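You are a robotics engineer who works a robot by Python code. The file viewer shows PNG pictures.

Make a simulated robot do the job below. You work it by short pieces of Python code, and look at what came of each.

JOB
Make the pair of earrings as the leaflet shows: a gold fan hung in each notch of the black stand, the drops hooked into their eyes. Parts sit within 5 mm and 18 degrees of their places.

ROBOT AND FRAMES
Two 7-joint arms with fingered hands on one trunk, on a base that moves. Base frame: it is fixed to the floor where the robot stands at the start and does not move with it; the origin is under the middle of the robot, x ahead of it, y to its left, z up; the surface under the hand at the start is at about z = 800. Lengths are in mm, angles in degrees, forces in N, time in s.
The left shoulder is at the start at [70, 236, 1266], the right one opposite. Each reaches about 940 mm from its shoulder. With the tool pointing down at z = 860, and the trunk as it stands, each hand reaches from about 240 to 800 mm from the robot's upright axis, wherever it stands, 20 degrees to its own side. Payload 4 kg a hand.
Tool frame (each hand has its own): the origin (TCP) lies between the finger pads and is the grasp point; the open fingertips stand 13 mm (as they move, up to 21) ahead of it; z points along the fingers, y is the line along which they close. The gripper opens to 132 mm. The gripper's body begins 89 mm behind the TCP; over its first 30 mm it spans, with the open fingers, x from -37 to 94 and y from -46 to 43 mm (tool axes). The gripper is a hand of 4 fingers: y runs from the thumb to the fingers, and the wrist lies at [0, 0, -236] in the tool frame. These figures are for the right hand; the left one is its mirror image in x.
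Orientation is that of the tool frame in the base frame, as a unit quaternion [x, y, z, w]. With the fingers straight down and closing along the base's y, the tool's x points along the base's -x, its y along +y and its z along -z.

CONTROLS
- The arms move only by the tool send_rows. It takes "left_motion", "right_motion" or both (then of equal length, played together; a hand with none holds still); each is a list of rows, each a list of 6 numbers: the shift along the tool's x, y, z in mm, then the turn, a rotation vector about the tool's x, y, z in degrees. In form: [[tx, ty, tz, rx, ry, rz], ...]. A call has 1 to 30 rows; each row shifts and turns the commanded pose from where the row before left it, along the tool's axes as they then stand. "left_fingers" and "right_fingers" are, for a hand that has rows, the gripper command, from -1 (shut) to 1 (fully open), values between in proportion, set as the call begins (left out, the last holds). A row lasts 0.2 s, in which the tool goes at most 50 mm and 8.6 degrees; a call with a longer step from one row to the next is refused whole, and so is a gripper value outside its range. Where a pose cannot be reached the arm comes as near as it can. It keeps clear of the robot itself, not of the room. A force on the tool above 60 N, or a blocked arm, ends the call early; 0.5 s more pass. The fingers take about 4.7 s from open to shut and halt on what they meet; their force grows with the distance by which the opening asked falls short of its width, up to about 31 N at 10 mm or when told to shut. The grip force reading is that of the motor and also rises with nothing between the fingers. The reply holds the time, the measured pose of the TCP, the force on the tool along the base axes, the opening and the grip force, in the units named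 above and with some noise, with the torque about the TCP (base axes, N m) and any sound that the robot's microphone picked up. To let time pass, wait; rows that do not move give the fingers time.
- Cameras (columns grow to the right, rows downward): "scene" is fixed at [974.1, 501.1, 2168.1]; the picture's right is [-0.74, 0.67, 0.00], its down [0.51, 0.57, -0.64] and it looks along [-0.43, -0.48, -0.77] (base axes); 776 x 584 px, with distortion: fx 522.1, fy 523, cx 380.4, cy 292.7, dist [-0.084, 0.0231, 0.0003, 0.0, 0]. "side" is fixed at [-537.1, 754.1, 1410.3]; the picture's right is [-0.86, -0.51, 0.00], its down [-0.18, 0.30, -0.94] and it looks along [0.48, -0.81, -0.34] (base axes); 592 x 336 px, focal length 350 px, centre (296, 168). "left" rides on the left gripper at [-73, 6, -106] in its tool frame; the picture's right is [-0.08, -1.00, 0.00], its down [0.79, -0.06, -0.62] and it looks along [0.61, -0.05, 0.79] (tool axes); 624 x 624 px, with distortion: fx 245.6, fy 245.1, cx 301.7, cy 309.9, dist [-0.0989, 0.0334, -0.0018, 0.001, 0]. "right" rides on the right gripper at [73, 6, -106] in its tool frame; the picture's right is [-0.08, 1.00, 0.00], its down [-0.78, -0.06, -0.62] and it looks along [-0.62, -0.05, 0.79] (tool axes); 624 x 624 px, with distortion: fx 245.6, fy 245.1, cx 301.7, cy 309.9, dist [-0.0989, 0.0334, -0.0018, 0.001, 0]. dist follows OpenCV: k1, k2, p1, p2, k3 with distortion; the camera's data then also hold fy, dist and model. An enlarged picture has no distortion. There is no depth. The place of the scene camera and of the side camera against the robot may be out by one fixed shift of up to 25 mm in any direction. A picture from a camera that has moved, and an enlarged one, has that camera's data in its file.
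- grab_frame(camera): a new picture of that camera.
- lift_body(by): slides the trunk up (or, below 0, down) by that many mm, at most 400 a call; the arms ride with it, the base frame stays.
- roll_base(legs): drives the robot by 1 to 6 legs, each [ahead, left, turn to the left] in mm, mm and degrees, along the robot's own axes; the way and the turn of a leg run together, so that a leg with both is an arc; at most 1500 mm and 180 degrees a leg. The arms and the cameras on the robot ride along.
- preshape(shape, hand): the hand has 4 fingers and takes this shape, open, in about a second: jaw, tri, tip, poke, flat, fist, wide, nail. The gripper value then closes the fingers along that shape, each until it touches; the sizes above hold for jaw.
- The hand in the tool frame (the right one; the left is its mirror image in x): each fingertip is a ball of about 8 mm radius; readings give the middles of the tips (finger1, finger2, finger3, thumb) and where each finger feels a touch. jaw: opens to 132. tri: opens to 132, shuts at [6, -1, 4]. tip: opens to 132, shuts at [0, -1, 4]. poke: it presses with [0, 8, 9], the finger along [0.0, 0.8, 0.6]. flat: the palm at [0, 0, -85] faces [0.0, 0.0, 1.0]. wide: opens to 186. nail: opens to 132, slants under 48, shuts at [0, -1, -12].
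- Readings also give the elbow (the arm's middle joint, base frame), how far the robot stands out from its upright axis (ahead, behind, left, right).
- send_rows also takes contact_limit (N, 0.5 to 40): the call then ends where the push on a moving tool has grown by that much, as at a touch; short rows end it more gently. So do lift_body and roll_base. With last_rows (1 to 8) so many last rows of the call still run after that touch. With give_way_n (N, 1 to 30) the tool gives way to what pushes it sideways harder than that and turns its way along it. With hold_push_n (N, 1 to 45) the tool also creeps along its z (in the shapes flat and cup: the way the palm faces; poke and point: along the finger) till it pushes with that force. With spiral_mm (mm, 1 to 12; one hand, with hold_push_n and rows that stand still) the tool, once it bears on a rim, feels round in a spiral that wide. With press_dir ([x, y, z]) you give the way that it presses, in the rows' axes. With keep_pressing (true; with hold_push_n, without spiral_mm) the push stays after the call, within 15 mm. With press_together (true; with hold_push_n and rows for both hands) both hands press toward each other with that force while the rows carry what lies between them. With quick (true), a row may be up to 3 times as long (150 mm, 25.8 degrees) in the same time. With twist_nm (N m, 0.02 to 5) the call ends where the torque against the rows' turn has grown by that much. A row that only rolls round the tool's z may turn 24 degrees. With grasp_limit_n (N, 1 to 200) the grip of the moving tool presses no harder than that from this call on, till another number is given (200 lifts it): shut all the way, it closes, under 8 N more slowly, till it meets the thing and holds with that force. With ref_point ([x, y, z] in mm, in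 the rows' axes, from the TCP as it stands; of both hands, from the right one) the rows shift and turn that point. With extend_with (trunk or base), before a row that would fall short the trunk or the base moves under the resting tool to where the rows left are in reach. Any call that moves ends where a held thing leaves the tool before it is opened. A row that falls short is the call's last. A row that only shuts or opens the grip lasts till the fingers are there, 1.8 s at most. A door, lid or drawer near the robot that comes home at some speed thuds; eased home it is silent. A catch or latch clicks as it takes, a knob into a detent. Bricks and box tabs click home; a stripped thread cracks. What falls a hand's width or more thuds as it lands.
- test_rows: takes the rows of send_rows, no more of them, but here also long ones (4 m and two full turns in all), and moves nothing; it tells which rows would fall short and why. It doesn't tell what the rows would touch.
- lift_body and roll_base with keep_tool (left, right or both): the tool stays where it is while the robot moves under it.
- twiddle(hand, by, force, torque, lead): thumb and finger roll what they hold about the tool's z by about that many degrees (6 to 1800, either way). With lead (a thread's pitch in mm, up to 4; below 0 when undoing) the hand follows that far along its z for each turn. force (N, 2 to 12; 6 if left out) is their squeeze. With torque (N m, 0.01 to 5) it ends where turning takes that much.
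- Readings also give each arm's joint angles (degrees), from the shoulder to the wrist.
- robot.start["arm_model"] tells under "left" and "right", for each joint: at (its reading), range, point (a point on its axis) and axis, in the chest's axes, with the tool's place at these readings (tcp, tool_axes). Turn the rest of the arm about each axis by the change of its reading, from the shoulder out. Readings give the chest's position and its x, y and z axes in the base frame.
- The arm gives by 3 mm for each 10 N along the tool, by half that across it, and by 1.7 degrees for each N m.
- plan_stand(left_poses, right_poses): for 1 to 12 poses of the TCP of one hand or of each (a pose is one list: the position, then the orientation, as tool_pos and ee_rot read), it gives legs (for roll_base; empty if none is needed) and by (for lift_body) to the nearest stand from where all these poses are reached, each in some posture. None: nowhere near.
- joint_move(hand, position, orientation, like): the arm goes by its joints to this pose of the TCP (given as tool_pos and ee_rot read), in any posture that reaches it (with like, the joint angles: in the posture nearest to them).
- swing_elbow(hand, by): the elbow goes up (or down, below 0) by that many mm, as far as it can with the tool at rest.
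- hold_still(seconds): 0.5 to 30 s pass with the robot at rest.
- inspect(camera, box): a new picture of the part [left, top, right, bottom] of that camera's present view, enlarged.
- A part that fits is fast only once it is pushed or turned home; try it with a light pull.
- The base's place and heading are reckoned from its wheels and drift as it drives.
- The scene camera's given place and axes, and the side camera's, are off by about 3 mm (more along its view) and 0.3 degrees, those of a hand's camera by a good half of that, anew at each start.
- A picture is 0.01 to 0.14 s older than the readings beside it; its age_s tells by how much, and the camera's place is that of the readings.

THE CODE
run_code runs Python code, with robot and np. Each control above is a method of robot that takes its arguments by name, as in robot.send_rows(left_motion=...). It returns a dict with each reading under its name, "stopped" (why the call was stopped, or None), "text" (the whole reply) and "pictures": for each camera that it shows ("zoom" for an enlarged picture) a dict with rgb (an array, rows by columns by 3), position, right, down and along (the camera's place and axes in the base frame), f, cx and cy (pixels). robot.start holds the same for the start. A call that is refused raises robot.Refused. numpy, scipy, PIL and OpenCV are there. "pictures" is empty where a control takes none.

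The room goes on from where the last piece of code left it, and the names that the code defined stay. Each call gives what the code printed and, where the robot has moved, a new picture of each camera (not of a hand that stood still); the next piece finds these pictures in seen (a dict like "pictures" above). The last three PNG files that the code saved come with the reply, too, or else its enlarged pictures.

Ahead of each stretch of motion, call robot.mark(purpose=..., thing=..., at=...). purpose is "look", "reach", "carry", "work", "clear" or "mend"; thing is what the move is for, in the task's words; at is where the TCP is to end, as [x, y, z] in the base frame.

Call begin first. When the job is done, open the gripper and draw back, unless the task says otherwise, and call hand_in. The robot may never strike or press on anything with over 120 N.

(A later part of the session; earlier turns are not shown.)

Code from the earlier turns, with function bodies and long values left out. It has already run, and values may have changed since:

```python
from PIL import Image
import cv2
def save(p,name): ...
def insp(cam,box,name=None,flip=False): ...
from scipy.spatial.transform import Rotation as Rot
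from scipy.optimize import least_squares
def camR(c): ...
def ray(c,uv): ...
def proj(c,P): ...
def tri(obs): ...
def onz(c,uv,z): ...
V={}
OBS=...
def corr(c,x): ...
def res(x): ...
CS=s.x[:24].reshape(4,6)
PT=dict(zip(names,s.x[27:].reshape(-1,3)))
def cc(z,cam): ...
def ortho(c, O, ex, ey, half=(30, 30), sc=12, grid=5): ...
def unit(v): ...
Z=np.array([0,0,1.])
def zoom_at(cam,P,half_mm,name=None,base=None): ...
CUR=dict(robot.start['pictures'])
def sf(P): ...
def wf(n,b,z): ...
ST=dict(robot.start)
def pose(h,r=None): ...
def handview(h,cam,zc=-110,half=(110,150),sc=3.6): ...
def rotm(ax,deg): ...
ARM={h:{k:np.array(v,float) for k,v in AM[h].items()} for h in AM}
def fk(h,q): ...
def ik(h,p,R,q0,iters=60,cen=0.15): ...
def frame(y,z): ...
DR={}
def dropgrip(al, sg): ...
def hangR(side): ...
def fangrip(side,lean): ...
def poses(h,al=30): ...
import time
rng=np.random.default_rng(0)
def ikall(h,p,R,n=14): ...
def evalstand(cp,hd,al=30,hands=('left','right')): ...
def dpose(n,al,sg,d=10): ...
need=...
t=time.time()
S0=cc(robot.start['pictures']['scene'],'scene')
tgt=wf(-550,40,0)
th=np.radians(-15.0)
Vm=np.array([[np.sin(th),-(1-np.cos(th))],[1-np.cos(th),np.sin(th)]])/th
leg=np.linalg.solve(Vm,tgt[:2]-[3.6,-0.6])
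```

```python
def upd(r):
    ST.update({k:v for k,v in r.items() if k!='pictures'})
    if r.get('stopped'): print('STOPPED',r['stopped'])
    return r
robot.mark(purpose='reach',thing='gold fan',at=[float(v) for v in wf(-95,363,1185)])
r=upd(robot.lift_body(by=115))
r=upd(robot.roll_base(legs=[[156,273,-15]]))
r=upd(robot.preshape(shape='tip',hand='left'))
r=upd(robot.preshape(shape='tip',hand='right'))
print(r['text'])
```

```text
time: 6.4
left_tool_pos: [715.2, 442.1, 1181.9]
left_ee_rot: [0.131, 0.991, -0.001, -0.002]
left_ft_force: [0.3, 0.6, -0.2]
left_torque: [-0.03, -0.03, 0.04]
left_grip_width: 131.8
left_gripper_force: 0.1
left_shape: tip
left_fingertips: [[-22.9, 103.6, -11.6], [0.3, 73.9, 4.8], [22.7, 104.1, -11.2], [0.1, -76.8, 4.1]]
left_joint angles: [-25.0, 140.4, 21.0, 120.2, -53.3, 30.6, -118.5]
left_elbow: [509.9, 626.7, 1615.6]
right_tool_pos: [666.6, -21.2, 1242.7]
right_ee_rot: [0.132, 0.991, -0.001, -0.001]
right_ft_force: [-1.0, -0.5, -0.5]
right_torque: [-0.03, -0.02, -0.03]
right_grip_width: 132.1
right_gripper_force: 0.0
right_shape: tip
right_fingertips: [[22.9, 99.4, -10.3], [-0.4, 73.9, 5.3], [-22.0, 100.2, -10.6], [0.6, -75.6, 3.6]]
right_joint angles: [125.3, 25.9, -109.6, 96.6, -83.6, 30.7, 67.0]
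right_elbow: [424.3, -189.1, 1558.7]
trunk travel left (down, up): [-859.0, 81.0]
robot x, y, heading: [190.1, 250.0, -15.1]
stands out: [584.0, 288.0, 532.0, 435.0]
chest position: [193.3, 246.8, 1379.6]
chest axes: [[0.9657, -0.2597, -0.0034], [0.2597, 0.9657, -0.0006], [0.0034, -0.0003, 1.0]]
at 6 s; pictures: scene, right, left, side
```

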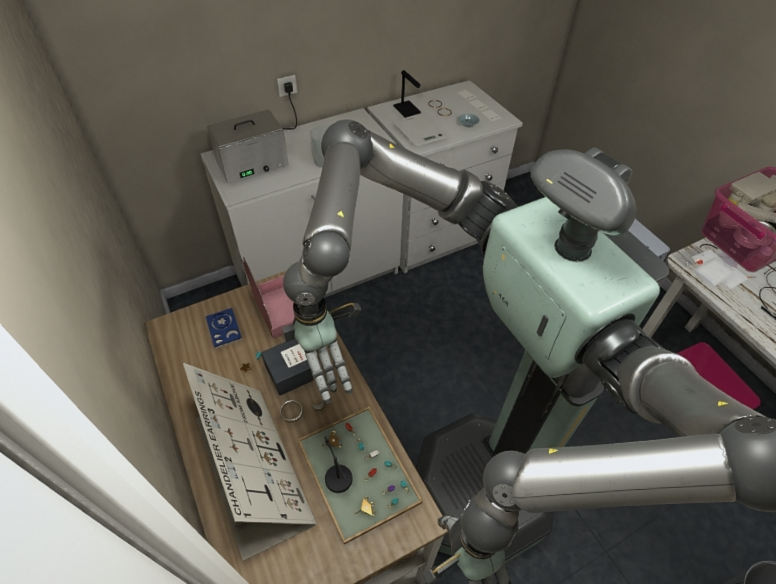

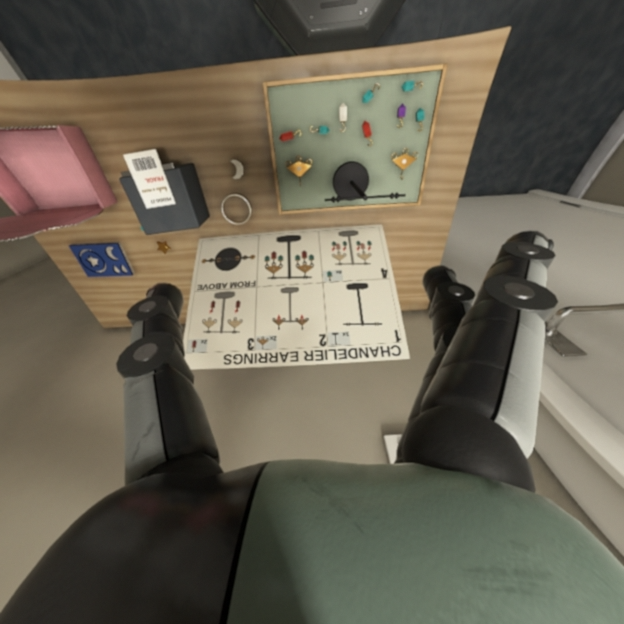

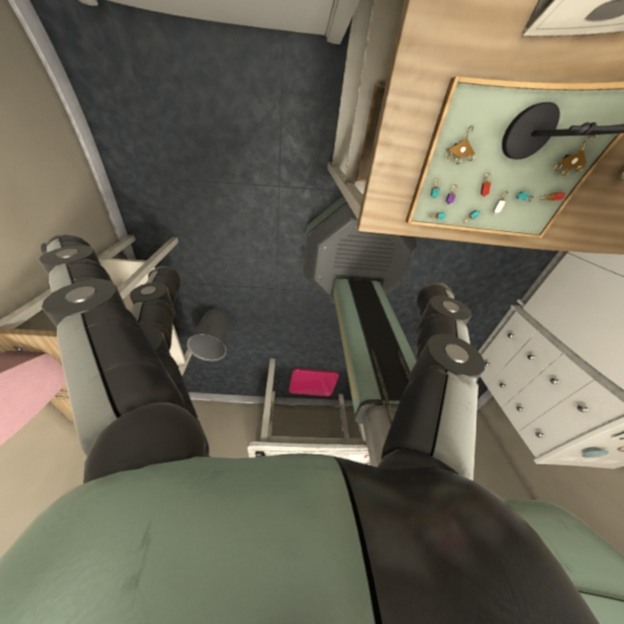

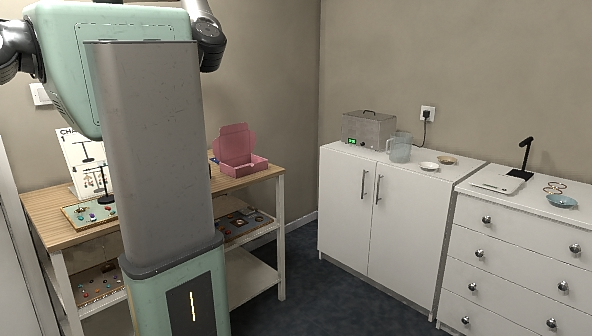

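```python
CUR.update(seen)
def overlay(z,pts,name=None,col=(255,0,255),lab=None,r=3):
    im=z['rgb'].copy()
    for i,uv in enumerate(proj(z,np.array(pts))):
        if np.all(np.abs(uv)<5000):
            cv2.circle(im,(int(round(uv[0]*8)),int(round(uv[1]*8))),r*8,col,1,cv2.LINE_AA,3)
            if lab: cv2.putText(im,lab[i],(int(uv[0])+5,int(uv[1])-5),0,0.35,col,1)
    if name: Image.fromarray(im).save(name)
    return im
V['R_a']=zoom_at('right',wf(-70,-90,820),65); V['R_b']=zoom_at('right',wf(-90,75,820),75)
V['L_a']=zoom_at('left',wf(-70,-80,820),65); V['L_b']=zoom_at('left',wf(-90,80,820),70)
V['R_c']=zoom_at('right',wf(0,0,952),70); V['L_c']=zoom_at('left',wf(0,20,952),45)
def ov(k): return overlay(cc(V[k],'right' if k[0]=='R' else 'left'),list(PT.values()),lab=list(PT))
Image.fromarray(np.hstack([ov('R_a'),ov('R_b')])).save('a.png')
Image.fromarray(np.hstack([ov('L_a'),ov('L_b')])).save('b.png')
Image.fromarray(np.hstack([ov('R_c'),ov('L_c')])).save('c.png')
```

```text
at 6 s; pictures: a.png, b.png, c.png
```

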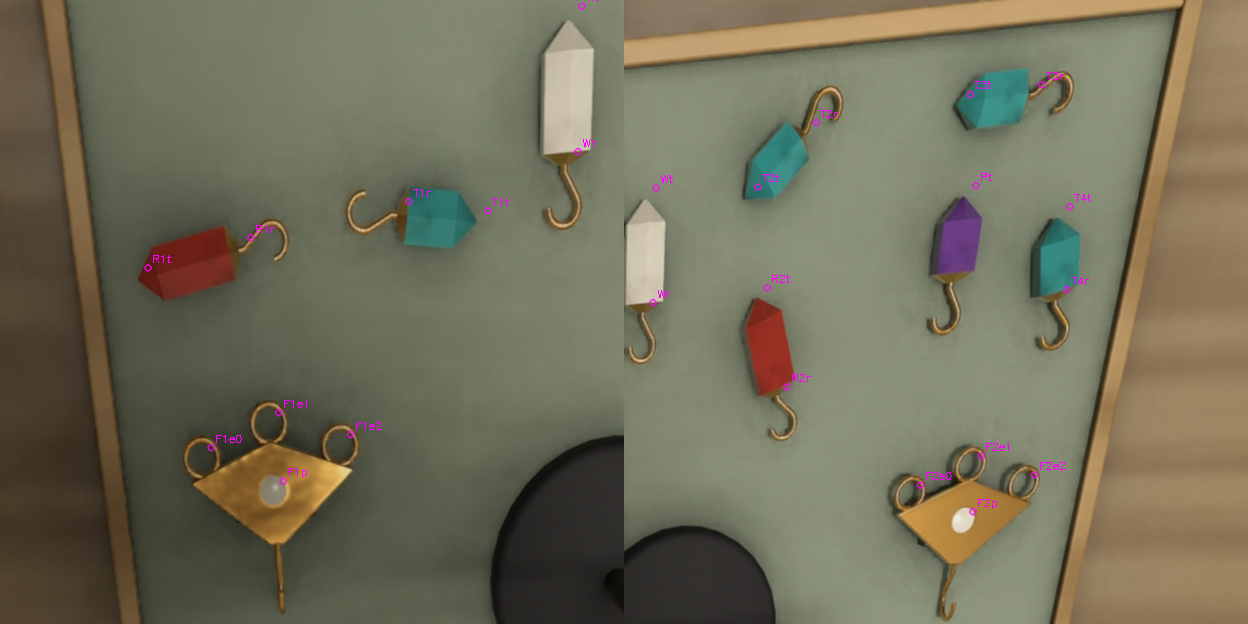

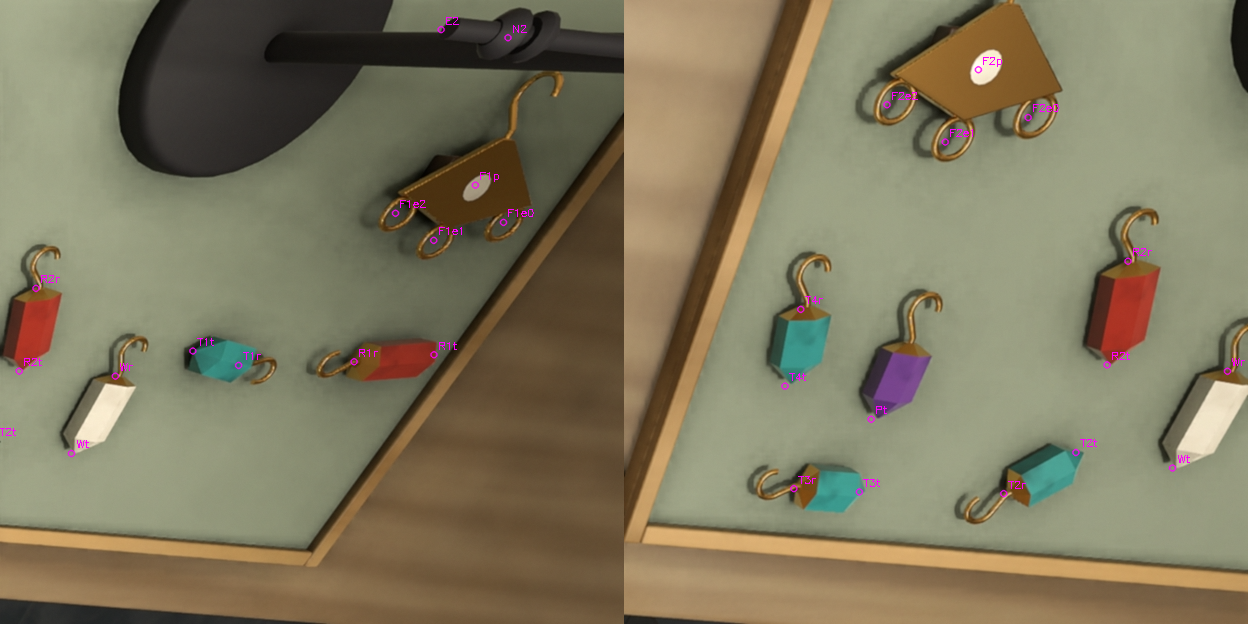

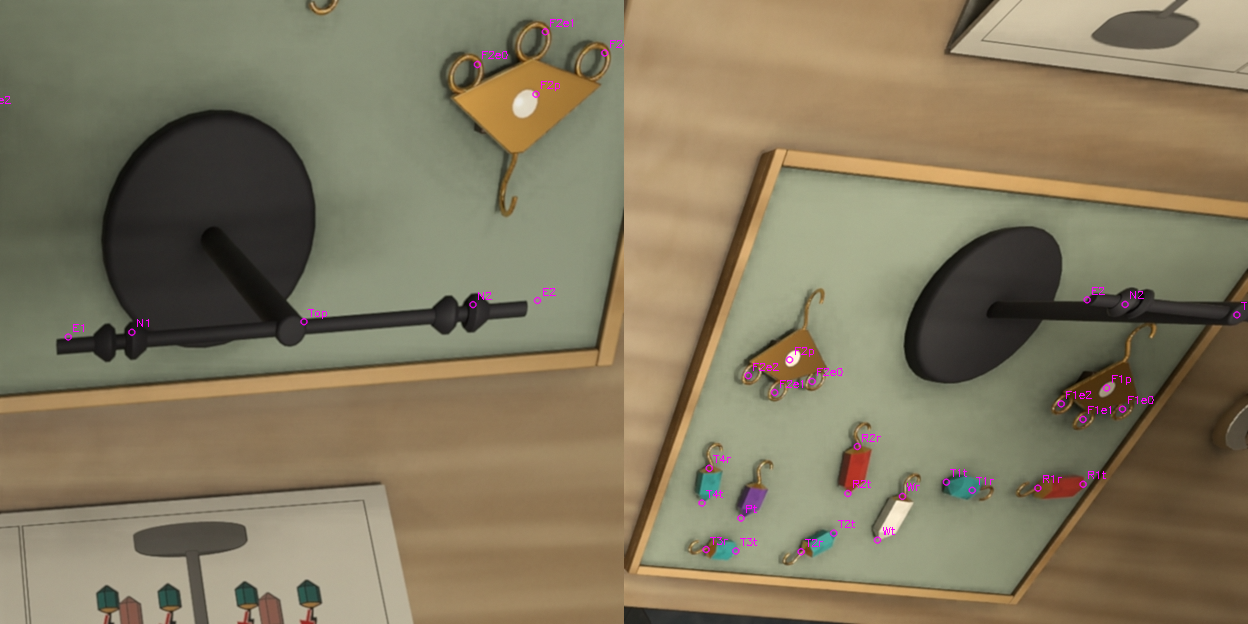

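```python
for k in('R_a','R_b','R_c','L_a','L_b','L_c'): print(k,V[k]['position'],np.round(V[k]['along'],4).tolist(),np.round(V[k]['right'],4).tolist())
new={'R_a':{'R1t':(138,279),'R1r':(240,249),'T1r':(398,214),'T1t':(476,221),'Wt':(569,20),'Wr':(566,165),'F1e0':(202,458),'F1e1':(269,423),'F1e2':(340,445),'F1p':(273,491)},
'R_b':{'Wt':(21,199),'T2t':(121,199),'T3t':(332,106),'Pt':(339,197),'T4t':(433,218),'R2t':(133,298),'R2r':(153,397),'T4r':(431,300),'F2e0':(286,494),'F2e1':(346,464),'F2e2':(399,483),'F2p':(339,520)},
'L_a':{'F1e2':(398,214),'F1e1':(435,242),'F1e0':(504,224),'F1p':(477,187),'R1r':(355,362),'Wt':(74,452),'Wr':(119,375)},
'L_b':{'F2p':(362,67),'F2e2':(270,102),'F2e1':(329,138),'F2e0':(411,116),'T4r':(184,307),'T4t':(168,382),'Pt':(254,416),'R2t':(489,363),'R2r':(509,261),'T3r':(177,486),'T2r':(385,493),'T2t':(458,452),'Wt':(553,466)},
'R_c':{'N1':(120,341),'N2':(461,313),'E1':(57,346),'E2':(527,309),'F2p':(525,103),'F2e0':(466,73),'F2e1':(533,41),'F2e2':(593,62)}}
for k,d in new.items():
    for n,uv in d.items(): OBS.setdefault(n,{})[k]=uv
OBS['T1r']['r_fan']=(507,185);OBS['R2r']['s2']=(211,279);OBS['T4r']['s2']=(386,495)
META={}
for k in V:
    META[k]={'s':('scene',0,'S'),'d':('side',0,'D'),'r':('right',0,'r0'),'l':('left',0,'l0'),'R':('right',1,'r1'),'L':('left',1,'l1')}[k[0]]
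CI={'scene':0,'side':1,'right':2,'left':3}
def corr_cam(c,x):
    Rc=camR(c); return corr(c,np.r_[Rc.T@x[:3],Rc.T@x[3:]])
def epoch(c,e):
    R=rotm(Z,e[2]); c=corr(c,np.r_[0,0,0,0,0,e[2]]); c['position']=R@(c['position']-[700,70,0])+[700+e[0],70+e[1],0]; return c
def bundle(verbose=True):
    global CS,EP,PN
    nm=[n for n in OBS if len(OBS[n])>1]; ks=sorted({k for n in nm for k in OBS[n]}); ids=sorted({META[k][2] for k in ks if META[k][0] in('left','right')})
    def cams(x):
        cs=x[:24].reshape(4,6);ep=x[27:30];pn=x[30:30+6*len(ids)].reshape(-1,6);C={}
        for k in ks:
            cam,e,i=META[k]
            c=corr(V[k],cs[CI[cam]]) if cam in('scene','side') else corr_cam(V[k],cs[CI[cam]]+pn[ids.index(i)])
            C[k]=epoch(c,ep) if e==0 else c
        return C,cs,ep,pn
    idx={k:[i for i,n in enumerate(nm) if k in OBS[n]] for k in ks}; uvs={k:np.array([OBS[nm[i]][k] for i in idx[k]]) for k in ks}
    def res(x):
        C,cs,ep,pn=cams(x);sh=x[24:27];P=x[30+6*len(ids):].reshape(-1,3);out=[]
        for k in ks:
            c=C[k];Q=P[idx[k]];dep=(Q-c['position'])@c['along'];sig=np.hypot(1.2,0.12*c['f']/dep)
            out.append(((proj(c,Q)-uvs[k])/sig[:,None]).ravel())
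        out+=[(cs[0,:3]-sh)/4,(cs[1,:3]-sh)/4,sh/15,cs[:2,3:].ravel()/0.3,cs[2:,:3].ravel()/1.5,cs[2:,3:].ravel()/0.18,ep/[5,5,0.5],(pn/[.25,.25,.25,.08,.08,.08]).ravel()]
        return np.concatenate(out)
    P0=np.array([PT[n] if n in PT else tri([(V[k],uv) for k,uv in OBS[n].items()])[0] for n in nm])
    x0=np.r_[np.zeros(30+6*len(ids)),P0.ravel()]; x0[:12]=CS[:2].ravel()
    s=least_squares(res,x0,loss='soft_l1',f_scale=2)
    C,CS,EP,PN=cams(s.x)
    for n,P in zip(nm,s.x[30+6*len(ids):].reshape(-1,3)):
        if verbose: print(n,P,P-PT.get(n,P),tri([(C[k],uv) for k,uv in OBS[n].items()])[1])
        PT[n]=P
    print(CS,EP,s.cost,dict(zip(ids,PN)))
def cc(z,cam):
    return epoch(corr(z,CS[CI[cam]]),EP) if cam in('scene','side') else corr_cam(z,CS[CI[cam]])
bundle()
```

```text
R_a [ 597.7    3.5 1347.8] [0.5795, -0.2069, -0.7882] [0.3333, 0.9428, -0.0024]
R_b [ 597.7    3.5 1347.8] [0.5795, -0.2069, -0.7882] [0.3333, 0.9428, -0.0024]
R_c [ 597.7    3.5 1347.8] [0.5795, -0.2069, -0.7882] [0.3333, 0.9428, -0.0024]
L_a [ 788.9  428.6 1289.7] [-0.6084, 0.1132, -0.7855] [-0.1854, -0.9826, 0.002]
L_b [ 788.9  428.6 1289.7] [-0.6084, 0.1132, -0.7855] [-0.1854, -0.9826, 0.002]
L_c [ 788.9  428.6 1289.7] [-0.6084, 0.1132, -0.7855] [-0.1854, -0.9826, 0.002]
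F1e0 [644.79 -41.33 822.48] [ 0.01 -3.29  0.33] [0.15, 0.1, 0.09, 0.2, 0.09]
F1e1 [643.25 -20.14 822.3 ] [ 0.04 -3.35  0.34] [0.15, 0.06, 0.05, 0.14, 0.14]
F1e2 [655.12  -2.56 822.51] [ 0.12 -3.48  0.3 ] [0.25, 0.21, 0.21, 0.05, 0.04]
F1p [659.36 -24.58 823.72] [-0.01 -3.41  0.35] [0.07, 0.03, 0.1, 0.02, 0.1]
R1t [600.3  -42.66 818.83] [ 0.05 -3.18  0.38] [0.16, 0.23, 0.08]
R1r [603.43 -13.96 818.89] [ 0.14 -3.25  0.32] [0.24, 0.24, 0.2, 0.07, 0.15]
T1t [619.09  47.98 819.07] [ 0.17 -3.36  0.2 ] [0.22, 0.11, 0.2]
Wt [587.64  80.85 818.55] [ 0.51 -3.41  0.22] [0.19, 0.15, 0.08, 0.37, 0.14, 0.17, 0.25, 0.22]
Wr [615.45  73.51 819.35] [ 0.66 -3.42  0.81] [0.44, 0.43, 0.07, 0.26, 0.17, 0.09]
T2t [598.18 111.54 818.14] [ 0.53 -3.78  0.6 ] [0.16, 0.33, 0.76, 0.41, 0.31]
T2r [589.15 131.49 818.61] [ 0.47 -3.57  0.49] [0.52, 0.24, 0.77, 0.26]
T3t [598.83 177.24 818.52] [ 0.78 -3.81  0.08] [0.48, 0.23, 0.54, 0.37]
T3r [604.   198.31 818.81] [ 0.86 -3.72  0.23] [0.23, 0.48, 0.38, 0.3]
Pt [621.15 177.54 818.16] [ 0.72 -3.78  0.13] [0.18, 0.14, 0.18, 0.12, 0.17]
T4t [636.57 205.7  818.46] [ 0.91 -3.74  0.02] [0.02, 0.27, 0.26, 0.03, 0.19]
R2t [624.15 110.15 818.72] [ 0.53 -3.59  0.11] [0.36, 0.2, 0.34, 0.94, 0.14, 0.11]
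N1 [703.22  21.02 952.55] [ 0.17 -3.53  0.17] [0.13, 0.09, 0.11, 0.12]
N2 [726.64 108.04 952.57] [ 0.35 -3.59  0.18] [0.05, 0.06, 0.06, 0.1]
E1 [698.82   4.66 952.29] [ 0.16 -3.47  0.22] [0.13, 0.15, 0.07]
E2 [731.26 124.4  952.75] [ 0.38 -3.46  0.33] [0.15, 0.23, 0.3]
Top [714.84  64.44 956.3 ] [ 0.27 -3.55  0.13] [0.25, 0.25]
F2p [711.15 168.62 823.44] [ 0.61 -3.77  0.21] [0.22, 0.11, 0.07, 0.09, 0.1]
F2e0 [696.74 151.86 822.09] [ 0.48 -3.77  0.15] [0.27, 0.29, 0.22, 0.09, 0.16]
F2e1 [695.14 172.92 821.9 ] [ 0.68 -3.9  -0.  ] [0.1, 0.13, 0.18, 0.3, 0.1]
F2e2 [707.18 190.56 821.75] [ 0.61 -3.82 -0.03] [0.14, 0.13, 0.21, 0.17, 0.11]
T1r [610.5   28.71 818.25] [ 0.46 -3.2  -0.15] [0.02, 0.02]
R2r [652.89 112.17 818.68] [ 0.47 -3.54  0.28] [0.27, 0.28, 0.03]
T4r [657.81 204.22 818.74] [ 0.78 -3.79  0.34] [0.16, 0.15, 0.04]
[[ -9.39  -0.29 -17.26   0.03   0.05  -0.29]
 [ -8.68   1.42 -11.69  -0.17  -0.04  -0.05]
 [ -0.04   1.05   0.05   0.03   0.07  -0.01]
 [ -0.13   0.35   0.86   0.02   0.05   0.05]] [ 0.79 -2.99 -0.08] 32.94492646495506 {'l0': array([ 0.03,  0.  ,  0.08, -0.03, -0.06,  0.03]), 'l1': array([-0.03,  0.01, -0.05,  0.03,  0.07, -0.02]), 'r0': array([ 0.03,  0.03,  0.05, -0.04,  0.02, -0.04]), 'r1': array([-0.03, -0.  , -0.04,  0.05, -0.01,  0.04])}
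at 6 s; pictures: none, as the robot has not moved
```

```python
B=unit((PT['N2']-PT['N1'])*[1,1,0]); N=np.cross(B,Z); O=(PT['N1']+PT['N2'])/2*[1,1,0]
RFL=np.column_stack([-B,N,Z]); RFH=np.column_stack([-B,Z,-N])
for n in DR:
    e1=unit((PT[n+'r']-PT[n+'t'])*[1,1,0]); DR[n]=(np.r_[PT[n+'r'][:2],818.6],np.column_stack([np.cross(e1,Z),e1,Z]))
    print(n,sf(DR[n][0]),np.degrees(np.arctan2(e1@B,e1@N)))
P=wf(-155,140,815)
q1=cc(zoom_at('right',P,22),'right');q2=cc(zoom_at('left',P,22),'left');q3=cc(zoom_at('scene',P,22),'scene');q4=cc(zoom_at('side',P,22),'side')
Image.fromarray(np.hstack([q1['rgb'],q2['rgb']])).save('a.png');save(q3,'b.png')
q5=cc(zoom_at('side',PT['F2p'],22),'side')
Image.fromarray(np.vstack([q4['rgb'],q5['rgb']])).save('c.png')
```

```text
R1 [ -87.28 -104.76  818.6 ] 98.82052258619545
R2 [-72.28  29.89 818.6 ] 19.073241144460958
T1 [-91.54 -61.72 818.6 ] -98.97544110492832
T2 [-138.86   31.98  818.6 ] 129.38994491512724
T3 [-141.88  100.37  818.6 ] 91.2904353549572
T4 [-91.45 120.05 818.6 ] 11.071472401679754
at 6 s; pictures: a.png, b.png, c.png
```

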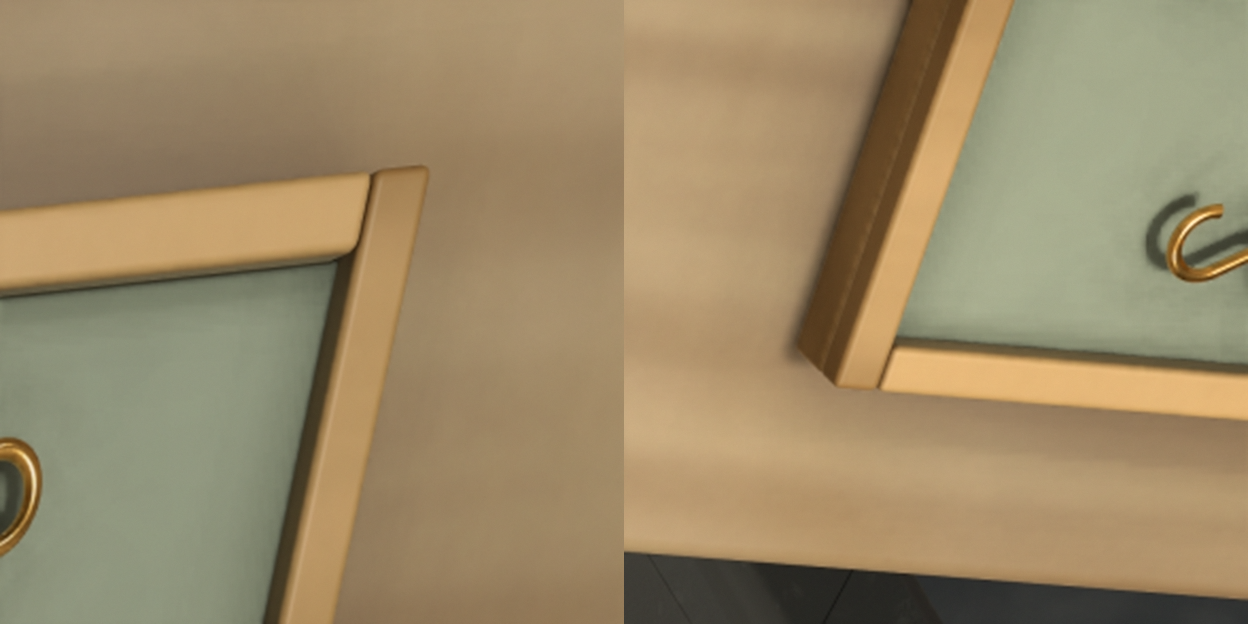

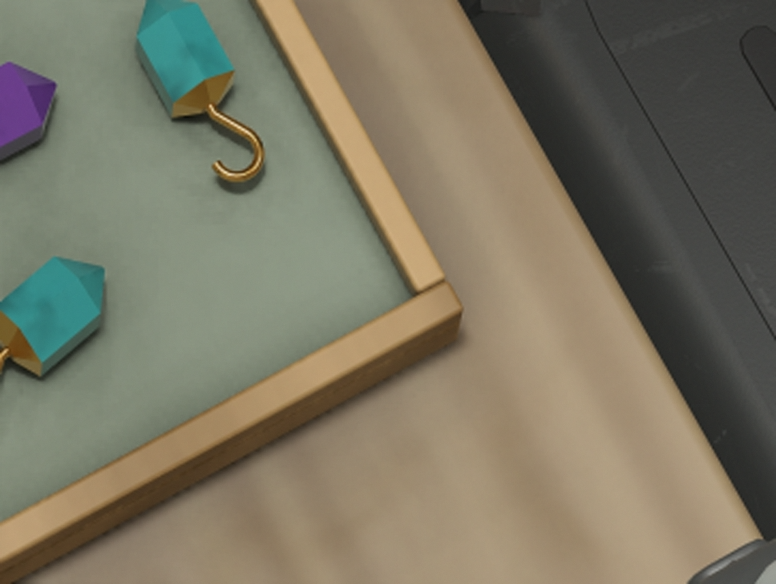

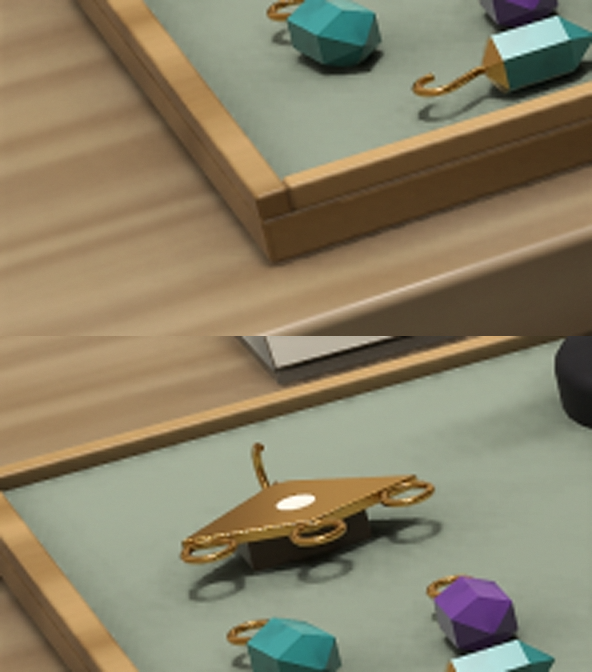

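```python
for nm,ob in {'outer top':[(q1,(430,166)),(q2,(213,387)),(q3,(463,309)),(q4,(259,197))],
'inner top':[(q1,(356,251)),(q2,(270,347)),(q3,(415,294)),(q4,(275,177))],
'outer bottom':[(q2,(174,345)),(q3,(460,338)),(q4,(272,263))],
'joint':[(q2,(199,372)),(q4,(263,219))],
'inner floor':[(q1,(336,262))]}.items():
    if len(ob)>1: P,e=tri(ob);print(nm,sf(P),e)
    else:
        for z_ in(810,811,812,813):print(nm,sf(onz(*ob[0],z_)))
print(sf(onz(q5,(254,570-336),811.5)),sf(onz(q5,(372,540-336),811.5)),sf(onz(q5,(238,552-336),811.5)))
```

```text
outer top [-164.34  149.22  815.86] [0.5, 0.79, 0.21, 0.25]
inner top [-158.42  143.81  816.2 ] [0.79, 0.91, 0.58, 0.82]
outer bottom [-164.46  149.61  800.8 ] [0.21, 0.2, 0.04]
joint [-164.68  149.61  811.05] [0.29, 0.29]
inner floor [-158.22  143.83  810.  ]
inner floor [-158.1   143.39  811.  ]
inner floor [-157.99  142.96  812.  ]
inner floor [-157.87  142.53  813.  ]
[-33.61 111.02 811.5 ] [-35.75  87.56 811.5 ] [-21.15 111.16 811.5 ]
at 6 s; pictures: none, as the robot has not moved
```

```python
from scipy.spatial.transform import Slerp
ZF=811.3
def seg(a,b,r0,r1=None,st=4):
    a=np.array(a,float);b=np.array(b,float);n=max(2,int(np.linalg.norm(b-a)/st)+1);t=np.linspace(0,1,n)[:,None]
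    return np.c_[a+(b-a)*t,r0+((r0 if r1 is None else r1)-r0)*t]
def fingerchain(sg,w):
    tip=np.array([0,w/2+8,5.]) if sg>0 else np.array([0,-w/2-10,4.])
    j2=tip+[0,sg*2,-20];base=np.array([0,sg*28,-90.]);j1=(j2*0.58+base*0.42)+[0,sg*10,0]
    return tip,j2,j1,base
def handmodel(h,w):
    m=1 if h=='right' else -1;P={}
    for nm,sg,r in(('finger',1,8.2),('thumb',-1,9.4)):
        t,j2,j1,b=fingerchain(sg,w);P[nm]=np.vstack([seg(t,j2,r,r+.7,2),seg(j2,j1,r+.7,r+1.5,3),seg(j1,b,r+1.5)])
    P['spare']=np.vstack([np.vstack([seg([x,104,-11.4],[x,68,-58],8.2,10),seg([x,68,-58],[x,28,-90],10)]) for x in(23,-23)])
    P['palm']=np.array([[x,y,-103,19] for x in(-20,0,20) for y in(-27,-9,9,25)]+[[0,0,-120,36],[0,8,-120,34],[0,-8,-120,34]]+[[0,0,z,31] for z in range(-135,-215,-10)]+[[0,0,-236,40]],float)
    P['cam']=np.vstack([seg([m*35,5,-112],[m*78,6,-114],9),seg([m*76,6,-108],[m*82,6,-116],14)])
    P['block']=np.vstack([seg([-m*48,y,-100],[-m*48,y,-124],9) for y in(-4,4)])
    return P
def dbox(Q,lo,hi):
    d=np.maximum(np.array(lo)-Q,Q-np.array(hi));return np.linalg.norm(np.maximum(d,0),axis=1)+np.minimum(d.max(1),0)
def dcap(Q,a,b,r):
    a=np.array(a,float);b=np.array(b,float);t=np.clip((Q-a)@(b-a)/((b-a)@(b-a)),0,1);return np.linalg.norm(Q-a-t[:,None]*(b-a),axis=1)-r
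th=np.linspace(0,2*np.pi,25)[:-1]
EYES=np.array([[-20,7.1,0],[0,0,0],[20,7.1,0.]])
RINGS=[e+4.7*np.c_[np.cos(th),np.sin(th),0*th] for e in EYES]
ta=np.radians(np.linspace(-10,185,16))
FHOOK=np.vstack([seg([0,30.5,0],[0,33,0],0,st=1.5)[:,:3],seg([0,33,0],[0,42.5,-5.6],0,st=1.5)[:,:3],np.c_[0*ta,43.5+5.7*np.sin(ta),-5.7*np.cos(ta)]])
PLATE=np.array([[0,5],[23.7,13.5],[2,30.5],[-2,30.5],[-23.7,13.5]])
pl=np.array([[x,y,0] for x in np.arange(-24,24.1,1.5) for y in np.arange(5,31,1.5) if cv2.pointPolygonTest(PLATE.astype(np.float32),(float(x),float(y)),True)>0.5])
FANS=np.vstack([np.c_[np.vstack(RINGS+[FHOOK]),np.full(72+len(FHOOK),.85)],np.c_[pl,np.full(len(pl),1.3)]])
DHOOK=np.vstack([seg([0,0,0],[0,1,0],0)[:,:3],seg([0,1,0],[-3.94,7.8,0],0,st=1.2)[:,:3],np.c_[-4*np.cos(ta),8.5+4*np.sin(ta),0*ta]])
FP={}
for f in('F1','F2'):
    ex=unit((PT[f+'e0']-PT[f+'e2'])*[1,1,0]);R=np.column_stack([ex,np.cross(Z,ex),Z])
    c=(PT[f+'e0']+PT[f+'e1']+PT[f+'e2'])/3;FP[f]=(np.r_[(c-R@EYES.mean(0))[:2],822.3],R)
OTH={'W':(PT['Wr'],PT['Wt']),'P':(PT['Pt']+21.5*unit(wf(1,0,0)-O),PT['Pt'])}
def envd(Qw,skip=()):
    Q=sf(Qw);D={}
    D['table']=dbox(Q,[-194,-750,0],[310,240,801]);D['floor']=dbox(Q,[-164,-149,790],[55,149,ZF])
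    D['rim']=np.min([dbox(Q,[-164.4,-149,800],[-158.3,149,816]),dbox(Q,[49,-149,800],[55,149,816]),dbox(Q,[-164,143.5,800],[55,149.5,816]),dbox(Q,[-164,-149.5,800],[55,-143.5,816])],0)
    D['post']=dcap(Q,[0,0,820],[0,0,953],4);D['bar']=np.min([dcap(Q,[0,-61,952.5],[0,61,952.5],2.1),dcap(Q,[0,41.5,952.5],[0,48.5,952.5],4.9),dcap(Q,[0,-41.5,952.5],[0,-48.5,952.5],4.9)],0)
    d=np.c_[np.hypot(Q[:,0],Q[:,1])-36,Q[:,2]-826];D['sbase']=np.linalg.norm(np.maximum(d,0),axis=1)+np.minimum(d.max(1),0)
    u=unit([150,0,267]);nn=np.array([u[2],0,-u[0]]);L=Q-[95,0,803];D['leaflet']=dbox(np.c_[L@nn,L[:,1],L@u],[0,-345,-5],[60,77,312])
    D['box']=dbox(Q,[-85,-440,800],[52,-305,876]);D['bangle']=dbox(Q,[5,-275,800],[72,-207,816]);D['wall']=320-Q[:,0]
    D['blocks']=np.minimum(dbox(Q,[-37,87,800],[-21,112.5,821]),dbox(Q,[-37,-113,800],[-21,-87.5,821]))
    for n,(p,R) in DR.items():
        Ln=29 if n[0]=='R' else 21.5
        D[n]=np.min([dcap(Qw,p-R[:,1]*7,p-R[:,1]*(Ln-7.5),7),dcap(Qw,p,p-R[:,1]*(Ln-1),1),dcap(Qw,p+R[:,1]*8,p+R[:,1]*9,4.5)],0)
    for n,(a,b) in OTH.items():
        e=unit(a-b);D[n]=np.min([dcap(Qw,a-7*e,b+7.5*e,7),dcap(Qw,a,b+e,1),dcap(Qw,a+8*e,a+9*e,4.5)],0)
    for n,(p,R) in FP.items():
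        if n in skip: continue
        l=(Qw-p)@R;D[n]=(np.linalg.norm(l[:,None]-FANS[None,:,:3],axis=2)-FANS[:,3]).min(1)
    return {k:v for k,v in D.items() if k not in skip}
def clear(h,path,w,skip=(),held=None,lim=15,show=True):
    out={}
    ws=np.linspace(*w,len(path)) if np.ndim(w) else [w]*len(path)
    for i,(p,R) in enumerate(path):
        M=handmodel(h,ws[i])
        if held is not None: M['held']=held
        A=np.vstack(list(M.values()));lab=np.concatenate([[k]*len(v) for k,v in M.items()])
        for e,d in envd(p+A[:,:3]@R.T,skip).items():
            d=d-A[:,3]
            for k in set(lab[d<lim]):
                v=d[lab==k].min()
                if v<out.get((k,e),(1e9,))[0]: out[(k,e)]=(v,i)
    if show: print('  clear:',', '.join('%s-%s %.1f@%d'%(k[0],k[1],*v) for k,v in sorted(out.items(),key=lambda t:t[1][0])))
    return out
FU=np.array([-21.4,25.7,0]);FL=np.array([13.5,-6.1,0])
def fan_tool(side,lean):
    U=FU*[side,1,1];L=FL*[side,1,1];y=unit(U-L);d=np.array([-side*y[1],-abs(y[0]),0])
    R=frame(y,-(np.cos(np.radians(lean))*Z+np.sin(np.radians(lean))*d))
    return (U+L)/2-R@[0,-1,4.5],R
def comp(a,b): return a[0]+a[1]@b[0],a[1]@b[1]
def inv(a): return -a[1].T@a[0],a[1].T
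def fan_at(side,bar_in_fan,tilt=0):
    R=rotm(B,tilt)@RFH; return PT['N2' if side>0 else 'N1']-R@np.array(bar_in_fan,float),R
for h,side,f in(('right',-1,'F1'),('left',1,'F2')):
    for lean in(15,20,25):
        G=fan_tool(side,lean);print(h,lean)
        clear(h,[comp(FP[f],G)],42,skip=(f,),lim=25)
        clear(h,[comp(fan_at(side,b,t),G) for b,t in(([0,58,-12],8),([0,58,13],8),([0,38,13],8),([0,38,1],8),([0,46,0],4))],29,skip=(f,),lim=25)
def chest(): return np.array(ST['chest position']),np.array(ST['chest axes']).T
def iks(h,P,n=16):
    cp,Rc=chest();return ikall(h,Rc.T@(P[0]-cp),Rc.T@P[1],n)
def fkw(h,q):
    cp,Rc=chest();p,R,pts,_=fk(h,q);return cp+Rc@p,Rc@R,cp+pts@Rc.T
for h in('left','right'):
    p,R=pose(h);print(fkw(h,ST[h+'_joint angles'])[0]-p, R.T@(CUR[h]['position']-p))
```

```text
right 15
  clear: cam-bar 1.5@0, thumb-floor 2.1@0, finger-floor 2.3@0, finger-blocks 5.7@0, spare-bangle 9.2@0, finger-rim 9.9@0, thumb-blocks 12.2@0, thumb-table 12.4@0, finger-table 12.6@0, thumb-R1 19.4@0, spare-table 22.5@0, thumb-T1 23.0@0
  clear: finger-bar 3.1@3, thumb-post 18.5@1, palm-T1 21.5@1
right 20
  clear: thumb-floor 2.1@0, finger-floor 2.3@0, finger-blocks 5.7@0, spare-bangle 6.9@0, finger-rim 9.9@0, cam-bar 11.0@0, thumb-blocks 12.2@0, thumb-table 12.4@0, finger-table 12.6@0, thumb-R1 18.7@0, spare-table 20.2@0, thumb-T1 22.7@0
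  clear: finger-bar 3.1@3, palm-T1 15.7@1, thumb-post 18.5@1, block-R1 19.1@1
right 25
  clear: thumb-floor 2.1@0, finger-floor 2.3@0, spare-bangle 4.6@0, finger-blocks 5.7@0, finger-rim 9.9@0, thumb-blocks 12.2@0, thumb-table 12.4@0, finger-table 12.6@0, spare-table 17.8@0, thumb-R1 17.8@0, cam-bar 22.1@0, thumb-T1 22.3@0
  clear: finger-bar 3.0@3, palm-T1 9.6@1, block-R1 10.3@1, palm-R1 16.9@1, thumb-post 18.6@1, palm-floor 21.2@1, block-floor 22.5@1, palm-rim 22.5@1, palm-table 24.1@1
left 15
  clear: cam-bar 0.8@0, thumb-floor 2.1@0, finger-floor 2.3@0, finger-blocks 5.5@0, finger-rim 10.6@0, thumb-blocks 12.2@0, thumb-table 12.4@0, finger-table 12.6@0, thumb-P 17.8@0, spare-table 22.5@0
  clear: finger-bar 3.1@3, thumb-post 18.5@1
left 20
  clear: thumb-floor 2.1@0, finger-floor 2.3@0, finger-blocks 5.5@0, cam-bar 10.3@0, finger-rim 10.6@0, thumb-blocks 12.3@0, thumb-table 12.4@0, finger-table 12.6@0, thumb-P 17.3@0, spare-table 20.2@0
  clear: finger-bar 3.0@3, block-T4 17.5@1, thumb-post 18.5@1, palm-P 18.8@1, block-P 23.0@1, block-T3 23.1@0
left 25
  clear: thumb-floor 2.1@0, finger-floor 2.3@0, finger-blocks 5.5@0, finger-rim 10.6@0, thumb-blocks 12.3@0, thumb-table 12.4@0, finger-table 12.6@0, thumb-P 16.7@0, spare-table 17.8@0, cam-bar 21.4@0
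  clear: finger-bar 3.0@3, block-T4 8.9@1, palm-P 12.0@1, palm-T3 17.4@1, thumb-post 18.6@1, block-T3 19.6@0, palm-floor 21.2@1, block-P 21.7@1, block-floor 22.5@1, palm-rim 22.5@1, palm-table 24.2@1
[-3.72 -0.72  2.97] [ -74.28    5.84 -108.09]
[-3.75 -1.17  2.13] [  73.14    5.57 -104.99]
at 6 s; pictures: none, as the robot has not moved
```

```python
def interp(A,Bp,s):
    rv=Rot.from_matrix(A[1].T@Bp[1]).as_rotvec()
    return A[0]+(Bp[0]-A[0])*s,A[1]@Rot.from_rotvec(rv*s).as_matrix()
def ang(Ra,Rb): return np.degrees(np.linalg.norm(Rot.from_matrix(Ra.T@Rb).as_rotvec()))
def mkpath(W,v=30,w=7,smooth=True):
    # W waypoints; v mm/row, w deg/row (scalars or per leg)
    n=len(W)-1;v=np.broadcast_to(v,n);w=np.broadcast_to(w,n)
    T=np.array([max(np.linalg.norm(W[i+1][0]-W[i][0])/v[i],ang(W[i][1],W[i+1][1])/w[i],1e-3) for i in range(n)]);C=np.r_[0,np.cumsum(T)]
    K=int(np.ceil(C[-1]))+(1 if C[-1]>1.5 else 0);sp=np.ones(K)
    if K>2: sp[0]=sp[-1]=0.5
    ts=np.cumsum(sp)/sp.sum()*C[-1];out=[W[0]]
    for t in ts:
        i=min(n-1,np.searchsorted(C,t)-1);out.append(interp(W[i],W[i+1],min(1,(t-C[i])/T[i])))
    return out
def torows(path):
    return [[float(x) for x in np.r_[a[1].T@(b[0]-a[0]),np.degrees(Rot.from_matrix(a[1].T@b[1]).as_rotvec())]] for a,b in zip(path[:-1],path[1:])]
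def back(P,d,up=0): return P[0]-P[1][:,2]*d+Z*up,P[1]
def quat(R): return [float(x) for x in Rot.from_matrix(R).as_quat()]
GF={'right':fan_tool(-1,22),'left':fan_tool(1,22)}
for h,f,side in(('right','F1',-1),('left','F2',1)):
    Pg=comp(FP[f],GF[h]);Pp=back(Pg,25)
    path=mkpath([pose(h),back(Pg,200),Pp],40,7.5);print(len(path))
    clear(h,path,(132,42),lim=25)
    print(robot.test_rows(**{h+'_motion':torows(path)})['text'])
    for mg,q,el in iks(h,Pp,20)[:8]: print(round(mg),q.round(0),sf(fkw(h,q)[2][3]).round(0))
    print('hang')
    for mg,q,el in iks(h,comp(fan_at(side,[0,38,13],10),GF[h]),20)[:8]: print(round(mg),q.round(0),sf(fkw(h,q)[2][3]).round(0))
```

```text
25
  clear: finger-F1 17.5@24, thumb-F1 18.5@24, finger-rim 22.8@24, finger-blocks 22.8@24, thumb-R1 23.1@24
right hand would fall short: row 17, 18, 19 (row 17: joint 5, 7 at its end (1 is at the shoulder); short by 13.0 mm and 8.0 degrees; another posture of the arm reaches the last pose; with extend_with the robot looks for a place from which the rows are in reach)
right fingertips at the last pose, as now bent (base frame): [[702.0, -113.0, 868.0], [676.0, -97.0, 846.0], [664.0, -133.0, 851.0], [607.0, 35.0, 847.0]]
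18 [ 22.  35. -37.  98. -66. -44. 154.] [-353. -379. 1114.]
16 [ 24.  37. -41.  98. -64. -42. 156.] [-346. -387. 1124.]
11 [  5. -12.  20.  97. -69. -83.  96.] [-425. -133. 1042.]
10 [  5. -13.  20.  97. -68. -83.  95.] [-426. -131. 1042.]
8 [ 35.  43. -58.  99. -57. -35. 164.] [-316. -413. 1166.]
8 [ 36.  43. -60.  99. -56. -35. 164.] [-313. -415. 1170.]
7 [ 36.  44. -61.  99. -56. -35. 165.] [-313. -415. 1171.]
6 [  87.   37. -134.  102.  -23.  -18. -166.] [-195. -385. 1340.]
hang
44 [ -2.  21. -50.  84.  40.  18.  72.] [-475. -295. 1046.]
38 [  2.  23. -56.  83.  46.  15.  76.] [-457. -306. 1050.]
36 [  3.  23. -59.  82.  48.  14.  78.] [-450. -309. 1052.]
28 [  9.  26. -69.  81.  56.  10.  83.] [-424. -319. 1059.]
26 [ 10.  26. -71.  80.  58.   9.  84.] [-418. -321. 1061.]
24 [ 12.  26. -75.  80.  60.   7.  86.] [-409. -323. 1064.]
19 [ 16.  27. -82.  78.  65.   3.  89.] [-390. -325. 1070.]
19 [ 17.  27. -83.  78.  65.   3.  89.] [-388. -325. 1071.]
14
  clear: finger-F2 17.5@13, thumb-F2 18.5@13, finger-blocks 22.7@13, finger-rim 23.0@13, thumb-P 23.4@13
left hand would fall short: row 9, 10, 11, 12, 13 (row 9: joint 1, 2 at its end (1 is at the shoulder); short by 37.0 mm and 0.0 degrees; another posture of the arm reaches the last pose; with extend_with the robot looks for a place from which the rows are in reach)
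left fingertips at the last pose, as now bent (base frame): [[797.0, 225.0, 871.0], [764.0, 222.0, 847.0], [774.0, 261.0, 854.0], [638.0, 142.0, 847.0]]
20 [  6.  -0.  -5.  95. -64. -75. 118.] [-417.  270. 1038.]
17 [ 22.  23. -37.  95. -67. -54. 155.] [-340.  394. 1086.]
16 [  85.   25. -131.  100.  -28.  -21. -156.] [-164.  402. 1331.]
15 [  85.   26. -130.  100.  -28.  -21. -157.] [-165.  403. 1329.]
15 [  1.  -8.  -0.  98. -43. -81.  91.] [-448.  224. 1037.]
14 [  83.   27. -128.  100.  -29.  -22. -158.] [-168.  408. 1323.]
14 [  83.   27. -127.  100.  -30.  -22. -158.] [-170.  411. 1320.]
13 [  82.   28. -126.  100.  -31.  -22. -159.] [-172.  414. 1316.]
hang
35 [  2.  12. -56.  78.  44.  16.  69.] [-455.  321. 1036.]
28 [ -6.   5. -39.  80.  26.  22.  56.] [-498.  288. 1032.]
26 [ 11.  15. -72.  75.  58.   8.  79.] [-411.  338. 1045.]
23 [ 13.  16. -76.  74.  61.   6.  81.] [-401.  340. 1048.]
22 [ 14.  16. -77.  74.  62.   5.  81.] [-397.  341. 1049.]
16 [ 19.  16. -87.  72.  68.  -1.  86.] [-373.  343. 1057.]
16 [ 19.  16. -87.  72.  68.  -1.  86.] [-372.  343. 1057.]
15 [ 20.  16. -88.  71.  69.  -1.  87.] [-369.  343. 1058.]
at 6 s; pictures: scene, side
```

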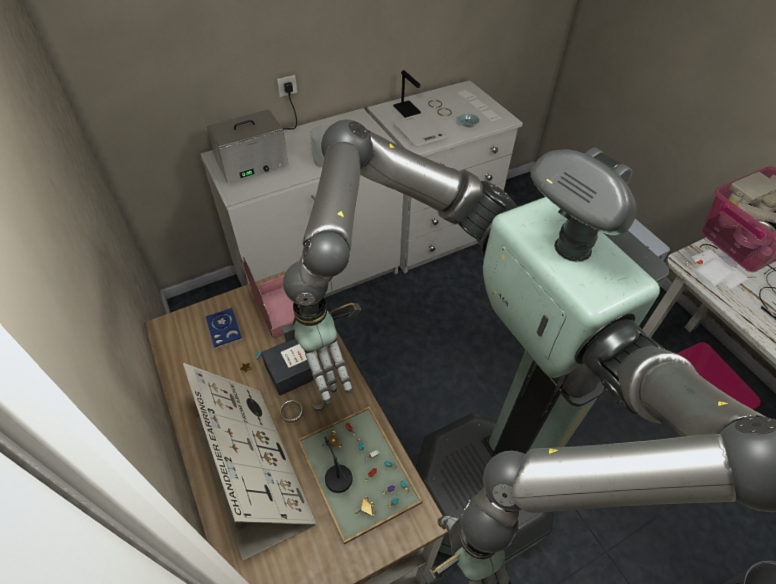

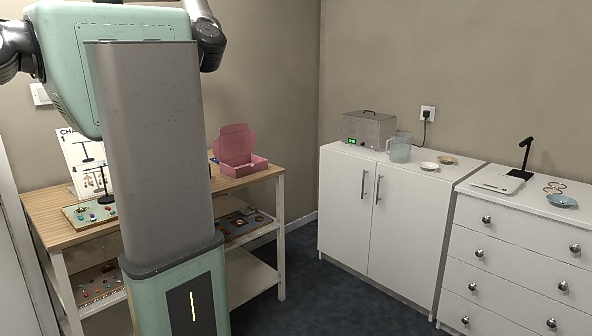

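```python
def iknear(h,P,q0,cen=0.0):
    cp,Rc=chest();q,e,mg,el=ik(h,Rc.T@(P[0]-cp),Rc.T@P[1],q0,60,cen);return q,e,mg
def jpath(h,q1,q0=None,n=21,w=60,skip=(),held=None,lim=40,verbose=True):
    q0=np.array(ST[h+'_joint angles'] if q0 is None else q0,float);path=[];am=1e9
    for s in np.linspace(0,1,n):
        p,R,pts=fkw(h,q0+(np.array(q1)-q0)*s);path.append((p,R))
        A=np.vstack([seg(pts[3],pts[5],62,45,30),seg(pts[1],pts[3],65,62,40)])
        am=min(am,min((d-A[:,3]).min() for d in envd(A[:,:3],('F1','F2')).values()))
    P=np.array([p for p,R in path]);dev=dcap(P,P[0],P[-1],0).max()
    if verbose: print('  tcp',[sf(p).round(0).astype(int).tolist() for p in P[::2]])
    print('  dev %.0f sink %.0f arm clearance %.0f'%(dev,min(P[0,2],P[-1,2])-P[:,2].min(),am))
    clear(h,path,w,skip,held,lim);return path
for h,f,side,like in(('right','F1',-1,[22,35,-37,98,-66,-44,154]),('left','F2',1,[22,23,-37,95,-67,-54,155]),('left','F2',1,[85,25,-131,100,-28,-21,-156])):
    Pg=comp(FP[f],GF[h]);Pp=back(Pg,60)
    q,e,mg=iknear(h,Pp,like);print(h,q,e,mg);jpath(h,q,w=132)
```

```text
right [ 22.32  37.   -34.42 103.37 -73.31 -43.13 161.82] 2.2160038930469237e-13 10.176607264731246
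  tcp [[-28, -97, 1245], [-25, -66, 1200], [-25, -37, 1160], [-25, -13, 1125], [-25, 5, 1094], [-24, 13, 1064], [-22, 11, 1033], [-22, -4, 999], [-25, -31, 963], [-35, -70, 923], [-55, -121, 882]]
  dev 125 sink 0 arm clearance 177
  clear: finger-bar 32.6@17
left [ 22.45  23.54 -33.57 100.11 -78.32 -54.58 164.36] 2.349760243617223e-13 5.684359911537129
  tcp [[-101, 363, 1185], [-80, 423, 1179], [-73, 476, 1156], [-76, 511, 1116], [-82, 524, 1064], [-86, 509, 1006], [-86, 467, 950], [-81, 402, 905], [-72, 318, 876], [-62, 222, 868], [-55, 121, 882]]
  dev 230 sink 14 arm clearance 178
  clear: thumb-T4 30.4@19, thumb-T3 39.6@19
left [  89.09   28.33 -130.47  106.2   -30.31  -22.   -154.14] 2.899189148809235e-13 16.53231374492998
  tcp [[-101, 363, 1185], [-96, 440, 1179], [-103, 486, 1146], [-107, 490, 1091], [-101, 451, 1031], [-89, 379, 979], [-79, 289, 943], [-78, 202, 920], [-82, 136, 904], [-80, 108, 889], [-55, 121, 882]]
  dev 166 sink 0 arm clearance 178
  clear:
at 6 s; pictures: none, as the robot has not moved
```

```python
def test(h,W):
    t=robot.test_rows(**{h+'_motion':torows(W)})['text'];return t.split('\n')[0]
h='right';f='F1';side=-1
Pg=comp(FP[f],GF[h])
def hangW(side,G):
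    return [comp(fan_at(side,b,t),G) for b,t in(([0,57,-30],14),([0,57,13],14),([0,38,13],10),([0,38,1],8),([0,46,0],4))]
HW=hangW(side,GF[h])
for up in(60,120):
    Pp=back(Pg,20,up)
    W=[pose(h),Pp,back(Pg,20),Pg,back(Pg,15,15),(wf(-70,side*100,900),interp(Pg,HW[0],0.25)[1])]+HW
    print(up,test(h,W));clear(h,mkpath(W[:3]),(132,60),lim=30)
    clear(h,mkpath(W[3:7],15,5),29,skip=(f,),lim=20)
h='left';f='F2';side=1
Pg=comp(FP[f],GF[h]);HW=hangW(side,GF[h])
W=[pose(h),back(Pg,20,60),back(Pg,20),Pg,back(Pg,15,15),(wf(-70,side*100,900),interp(Pg,HW[0],0.25)[1])]+HW
print(test(h,W))
```

```text
60 every row is in reach
  clear: finger-rim 16.8@23, thumb-R1 19.4@23, finger-F1 20.2@23, thumb-T1 20.3@23, thumb-floor 20.6@23, thumb-F1 20.8@23, finger-floor 20.9@23, spare-bangle 22.8@23, finger-blocks 23.8@23, cam-bar 27.9@23, thumb-blocks 29.5@23
  clear: finger-blocks 0.4@0, thumb-floor 2.1@0, finger-floor 2.3@0, spare-bangle 6.0@0, thumb-blocks 7.2@0, thumb-table 12.4@0, finger-table 12.6@0, finger-rim 14.4@0, cam-bar 15.3@0, spare-table 19.2@0
120 right hand would fall short: row 1 (row 1: joint 5, 7 at its end (1 is at the shoulder); short by 30.0 mm and 16.0 degrees; another posture of the arm reaches the last pose; with extend_with the robot looks for a place from which the rows are in reach)
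  clear: finger-rim 16.8@25, thumb-R1 19.4@25, finger-F1 20.2@25, thumb-T1 20.3@25, thumb-floor 20.6@25, thumb-F1 20.8@25, finger-floor 20.9@25, spare-bangle 22.8@25, finger-blocks 23.8@25, cam-bar 27.9@25, thumb-blocks 29.5@25
  clear: finger-blocks 0.4@0, thumb-floor 2.1@0, finger-floor 2.3@0, spare-bangle 6.0@0, thumb-blocks 7.2@0, thumb-table 12.4@0, finger-table 12.6@0, finger-rim 14.4@0, cam-bar 15.3@0, spare-table 19.2@0
left hand would fall short: row 1, 2, 3, 4, 5, 6, 7, 8, 9, 10 (row 1: joint 1, 2 at its end (1 is at the shoulder); short by 130.0 mm and 16.0 degrees; another posture of the arm reaches the last pose; with extend_with the robot looks for a place from which the rows are in reach)
at 6 s; pictures: scene, side
```

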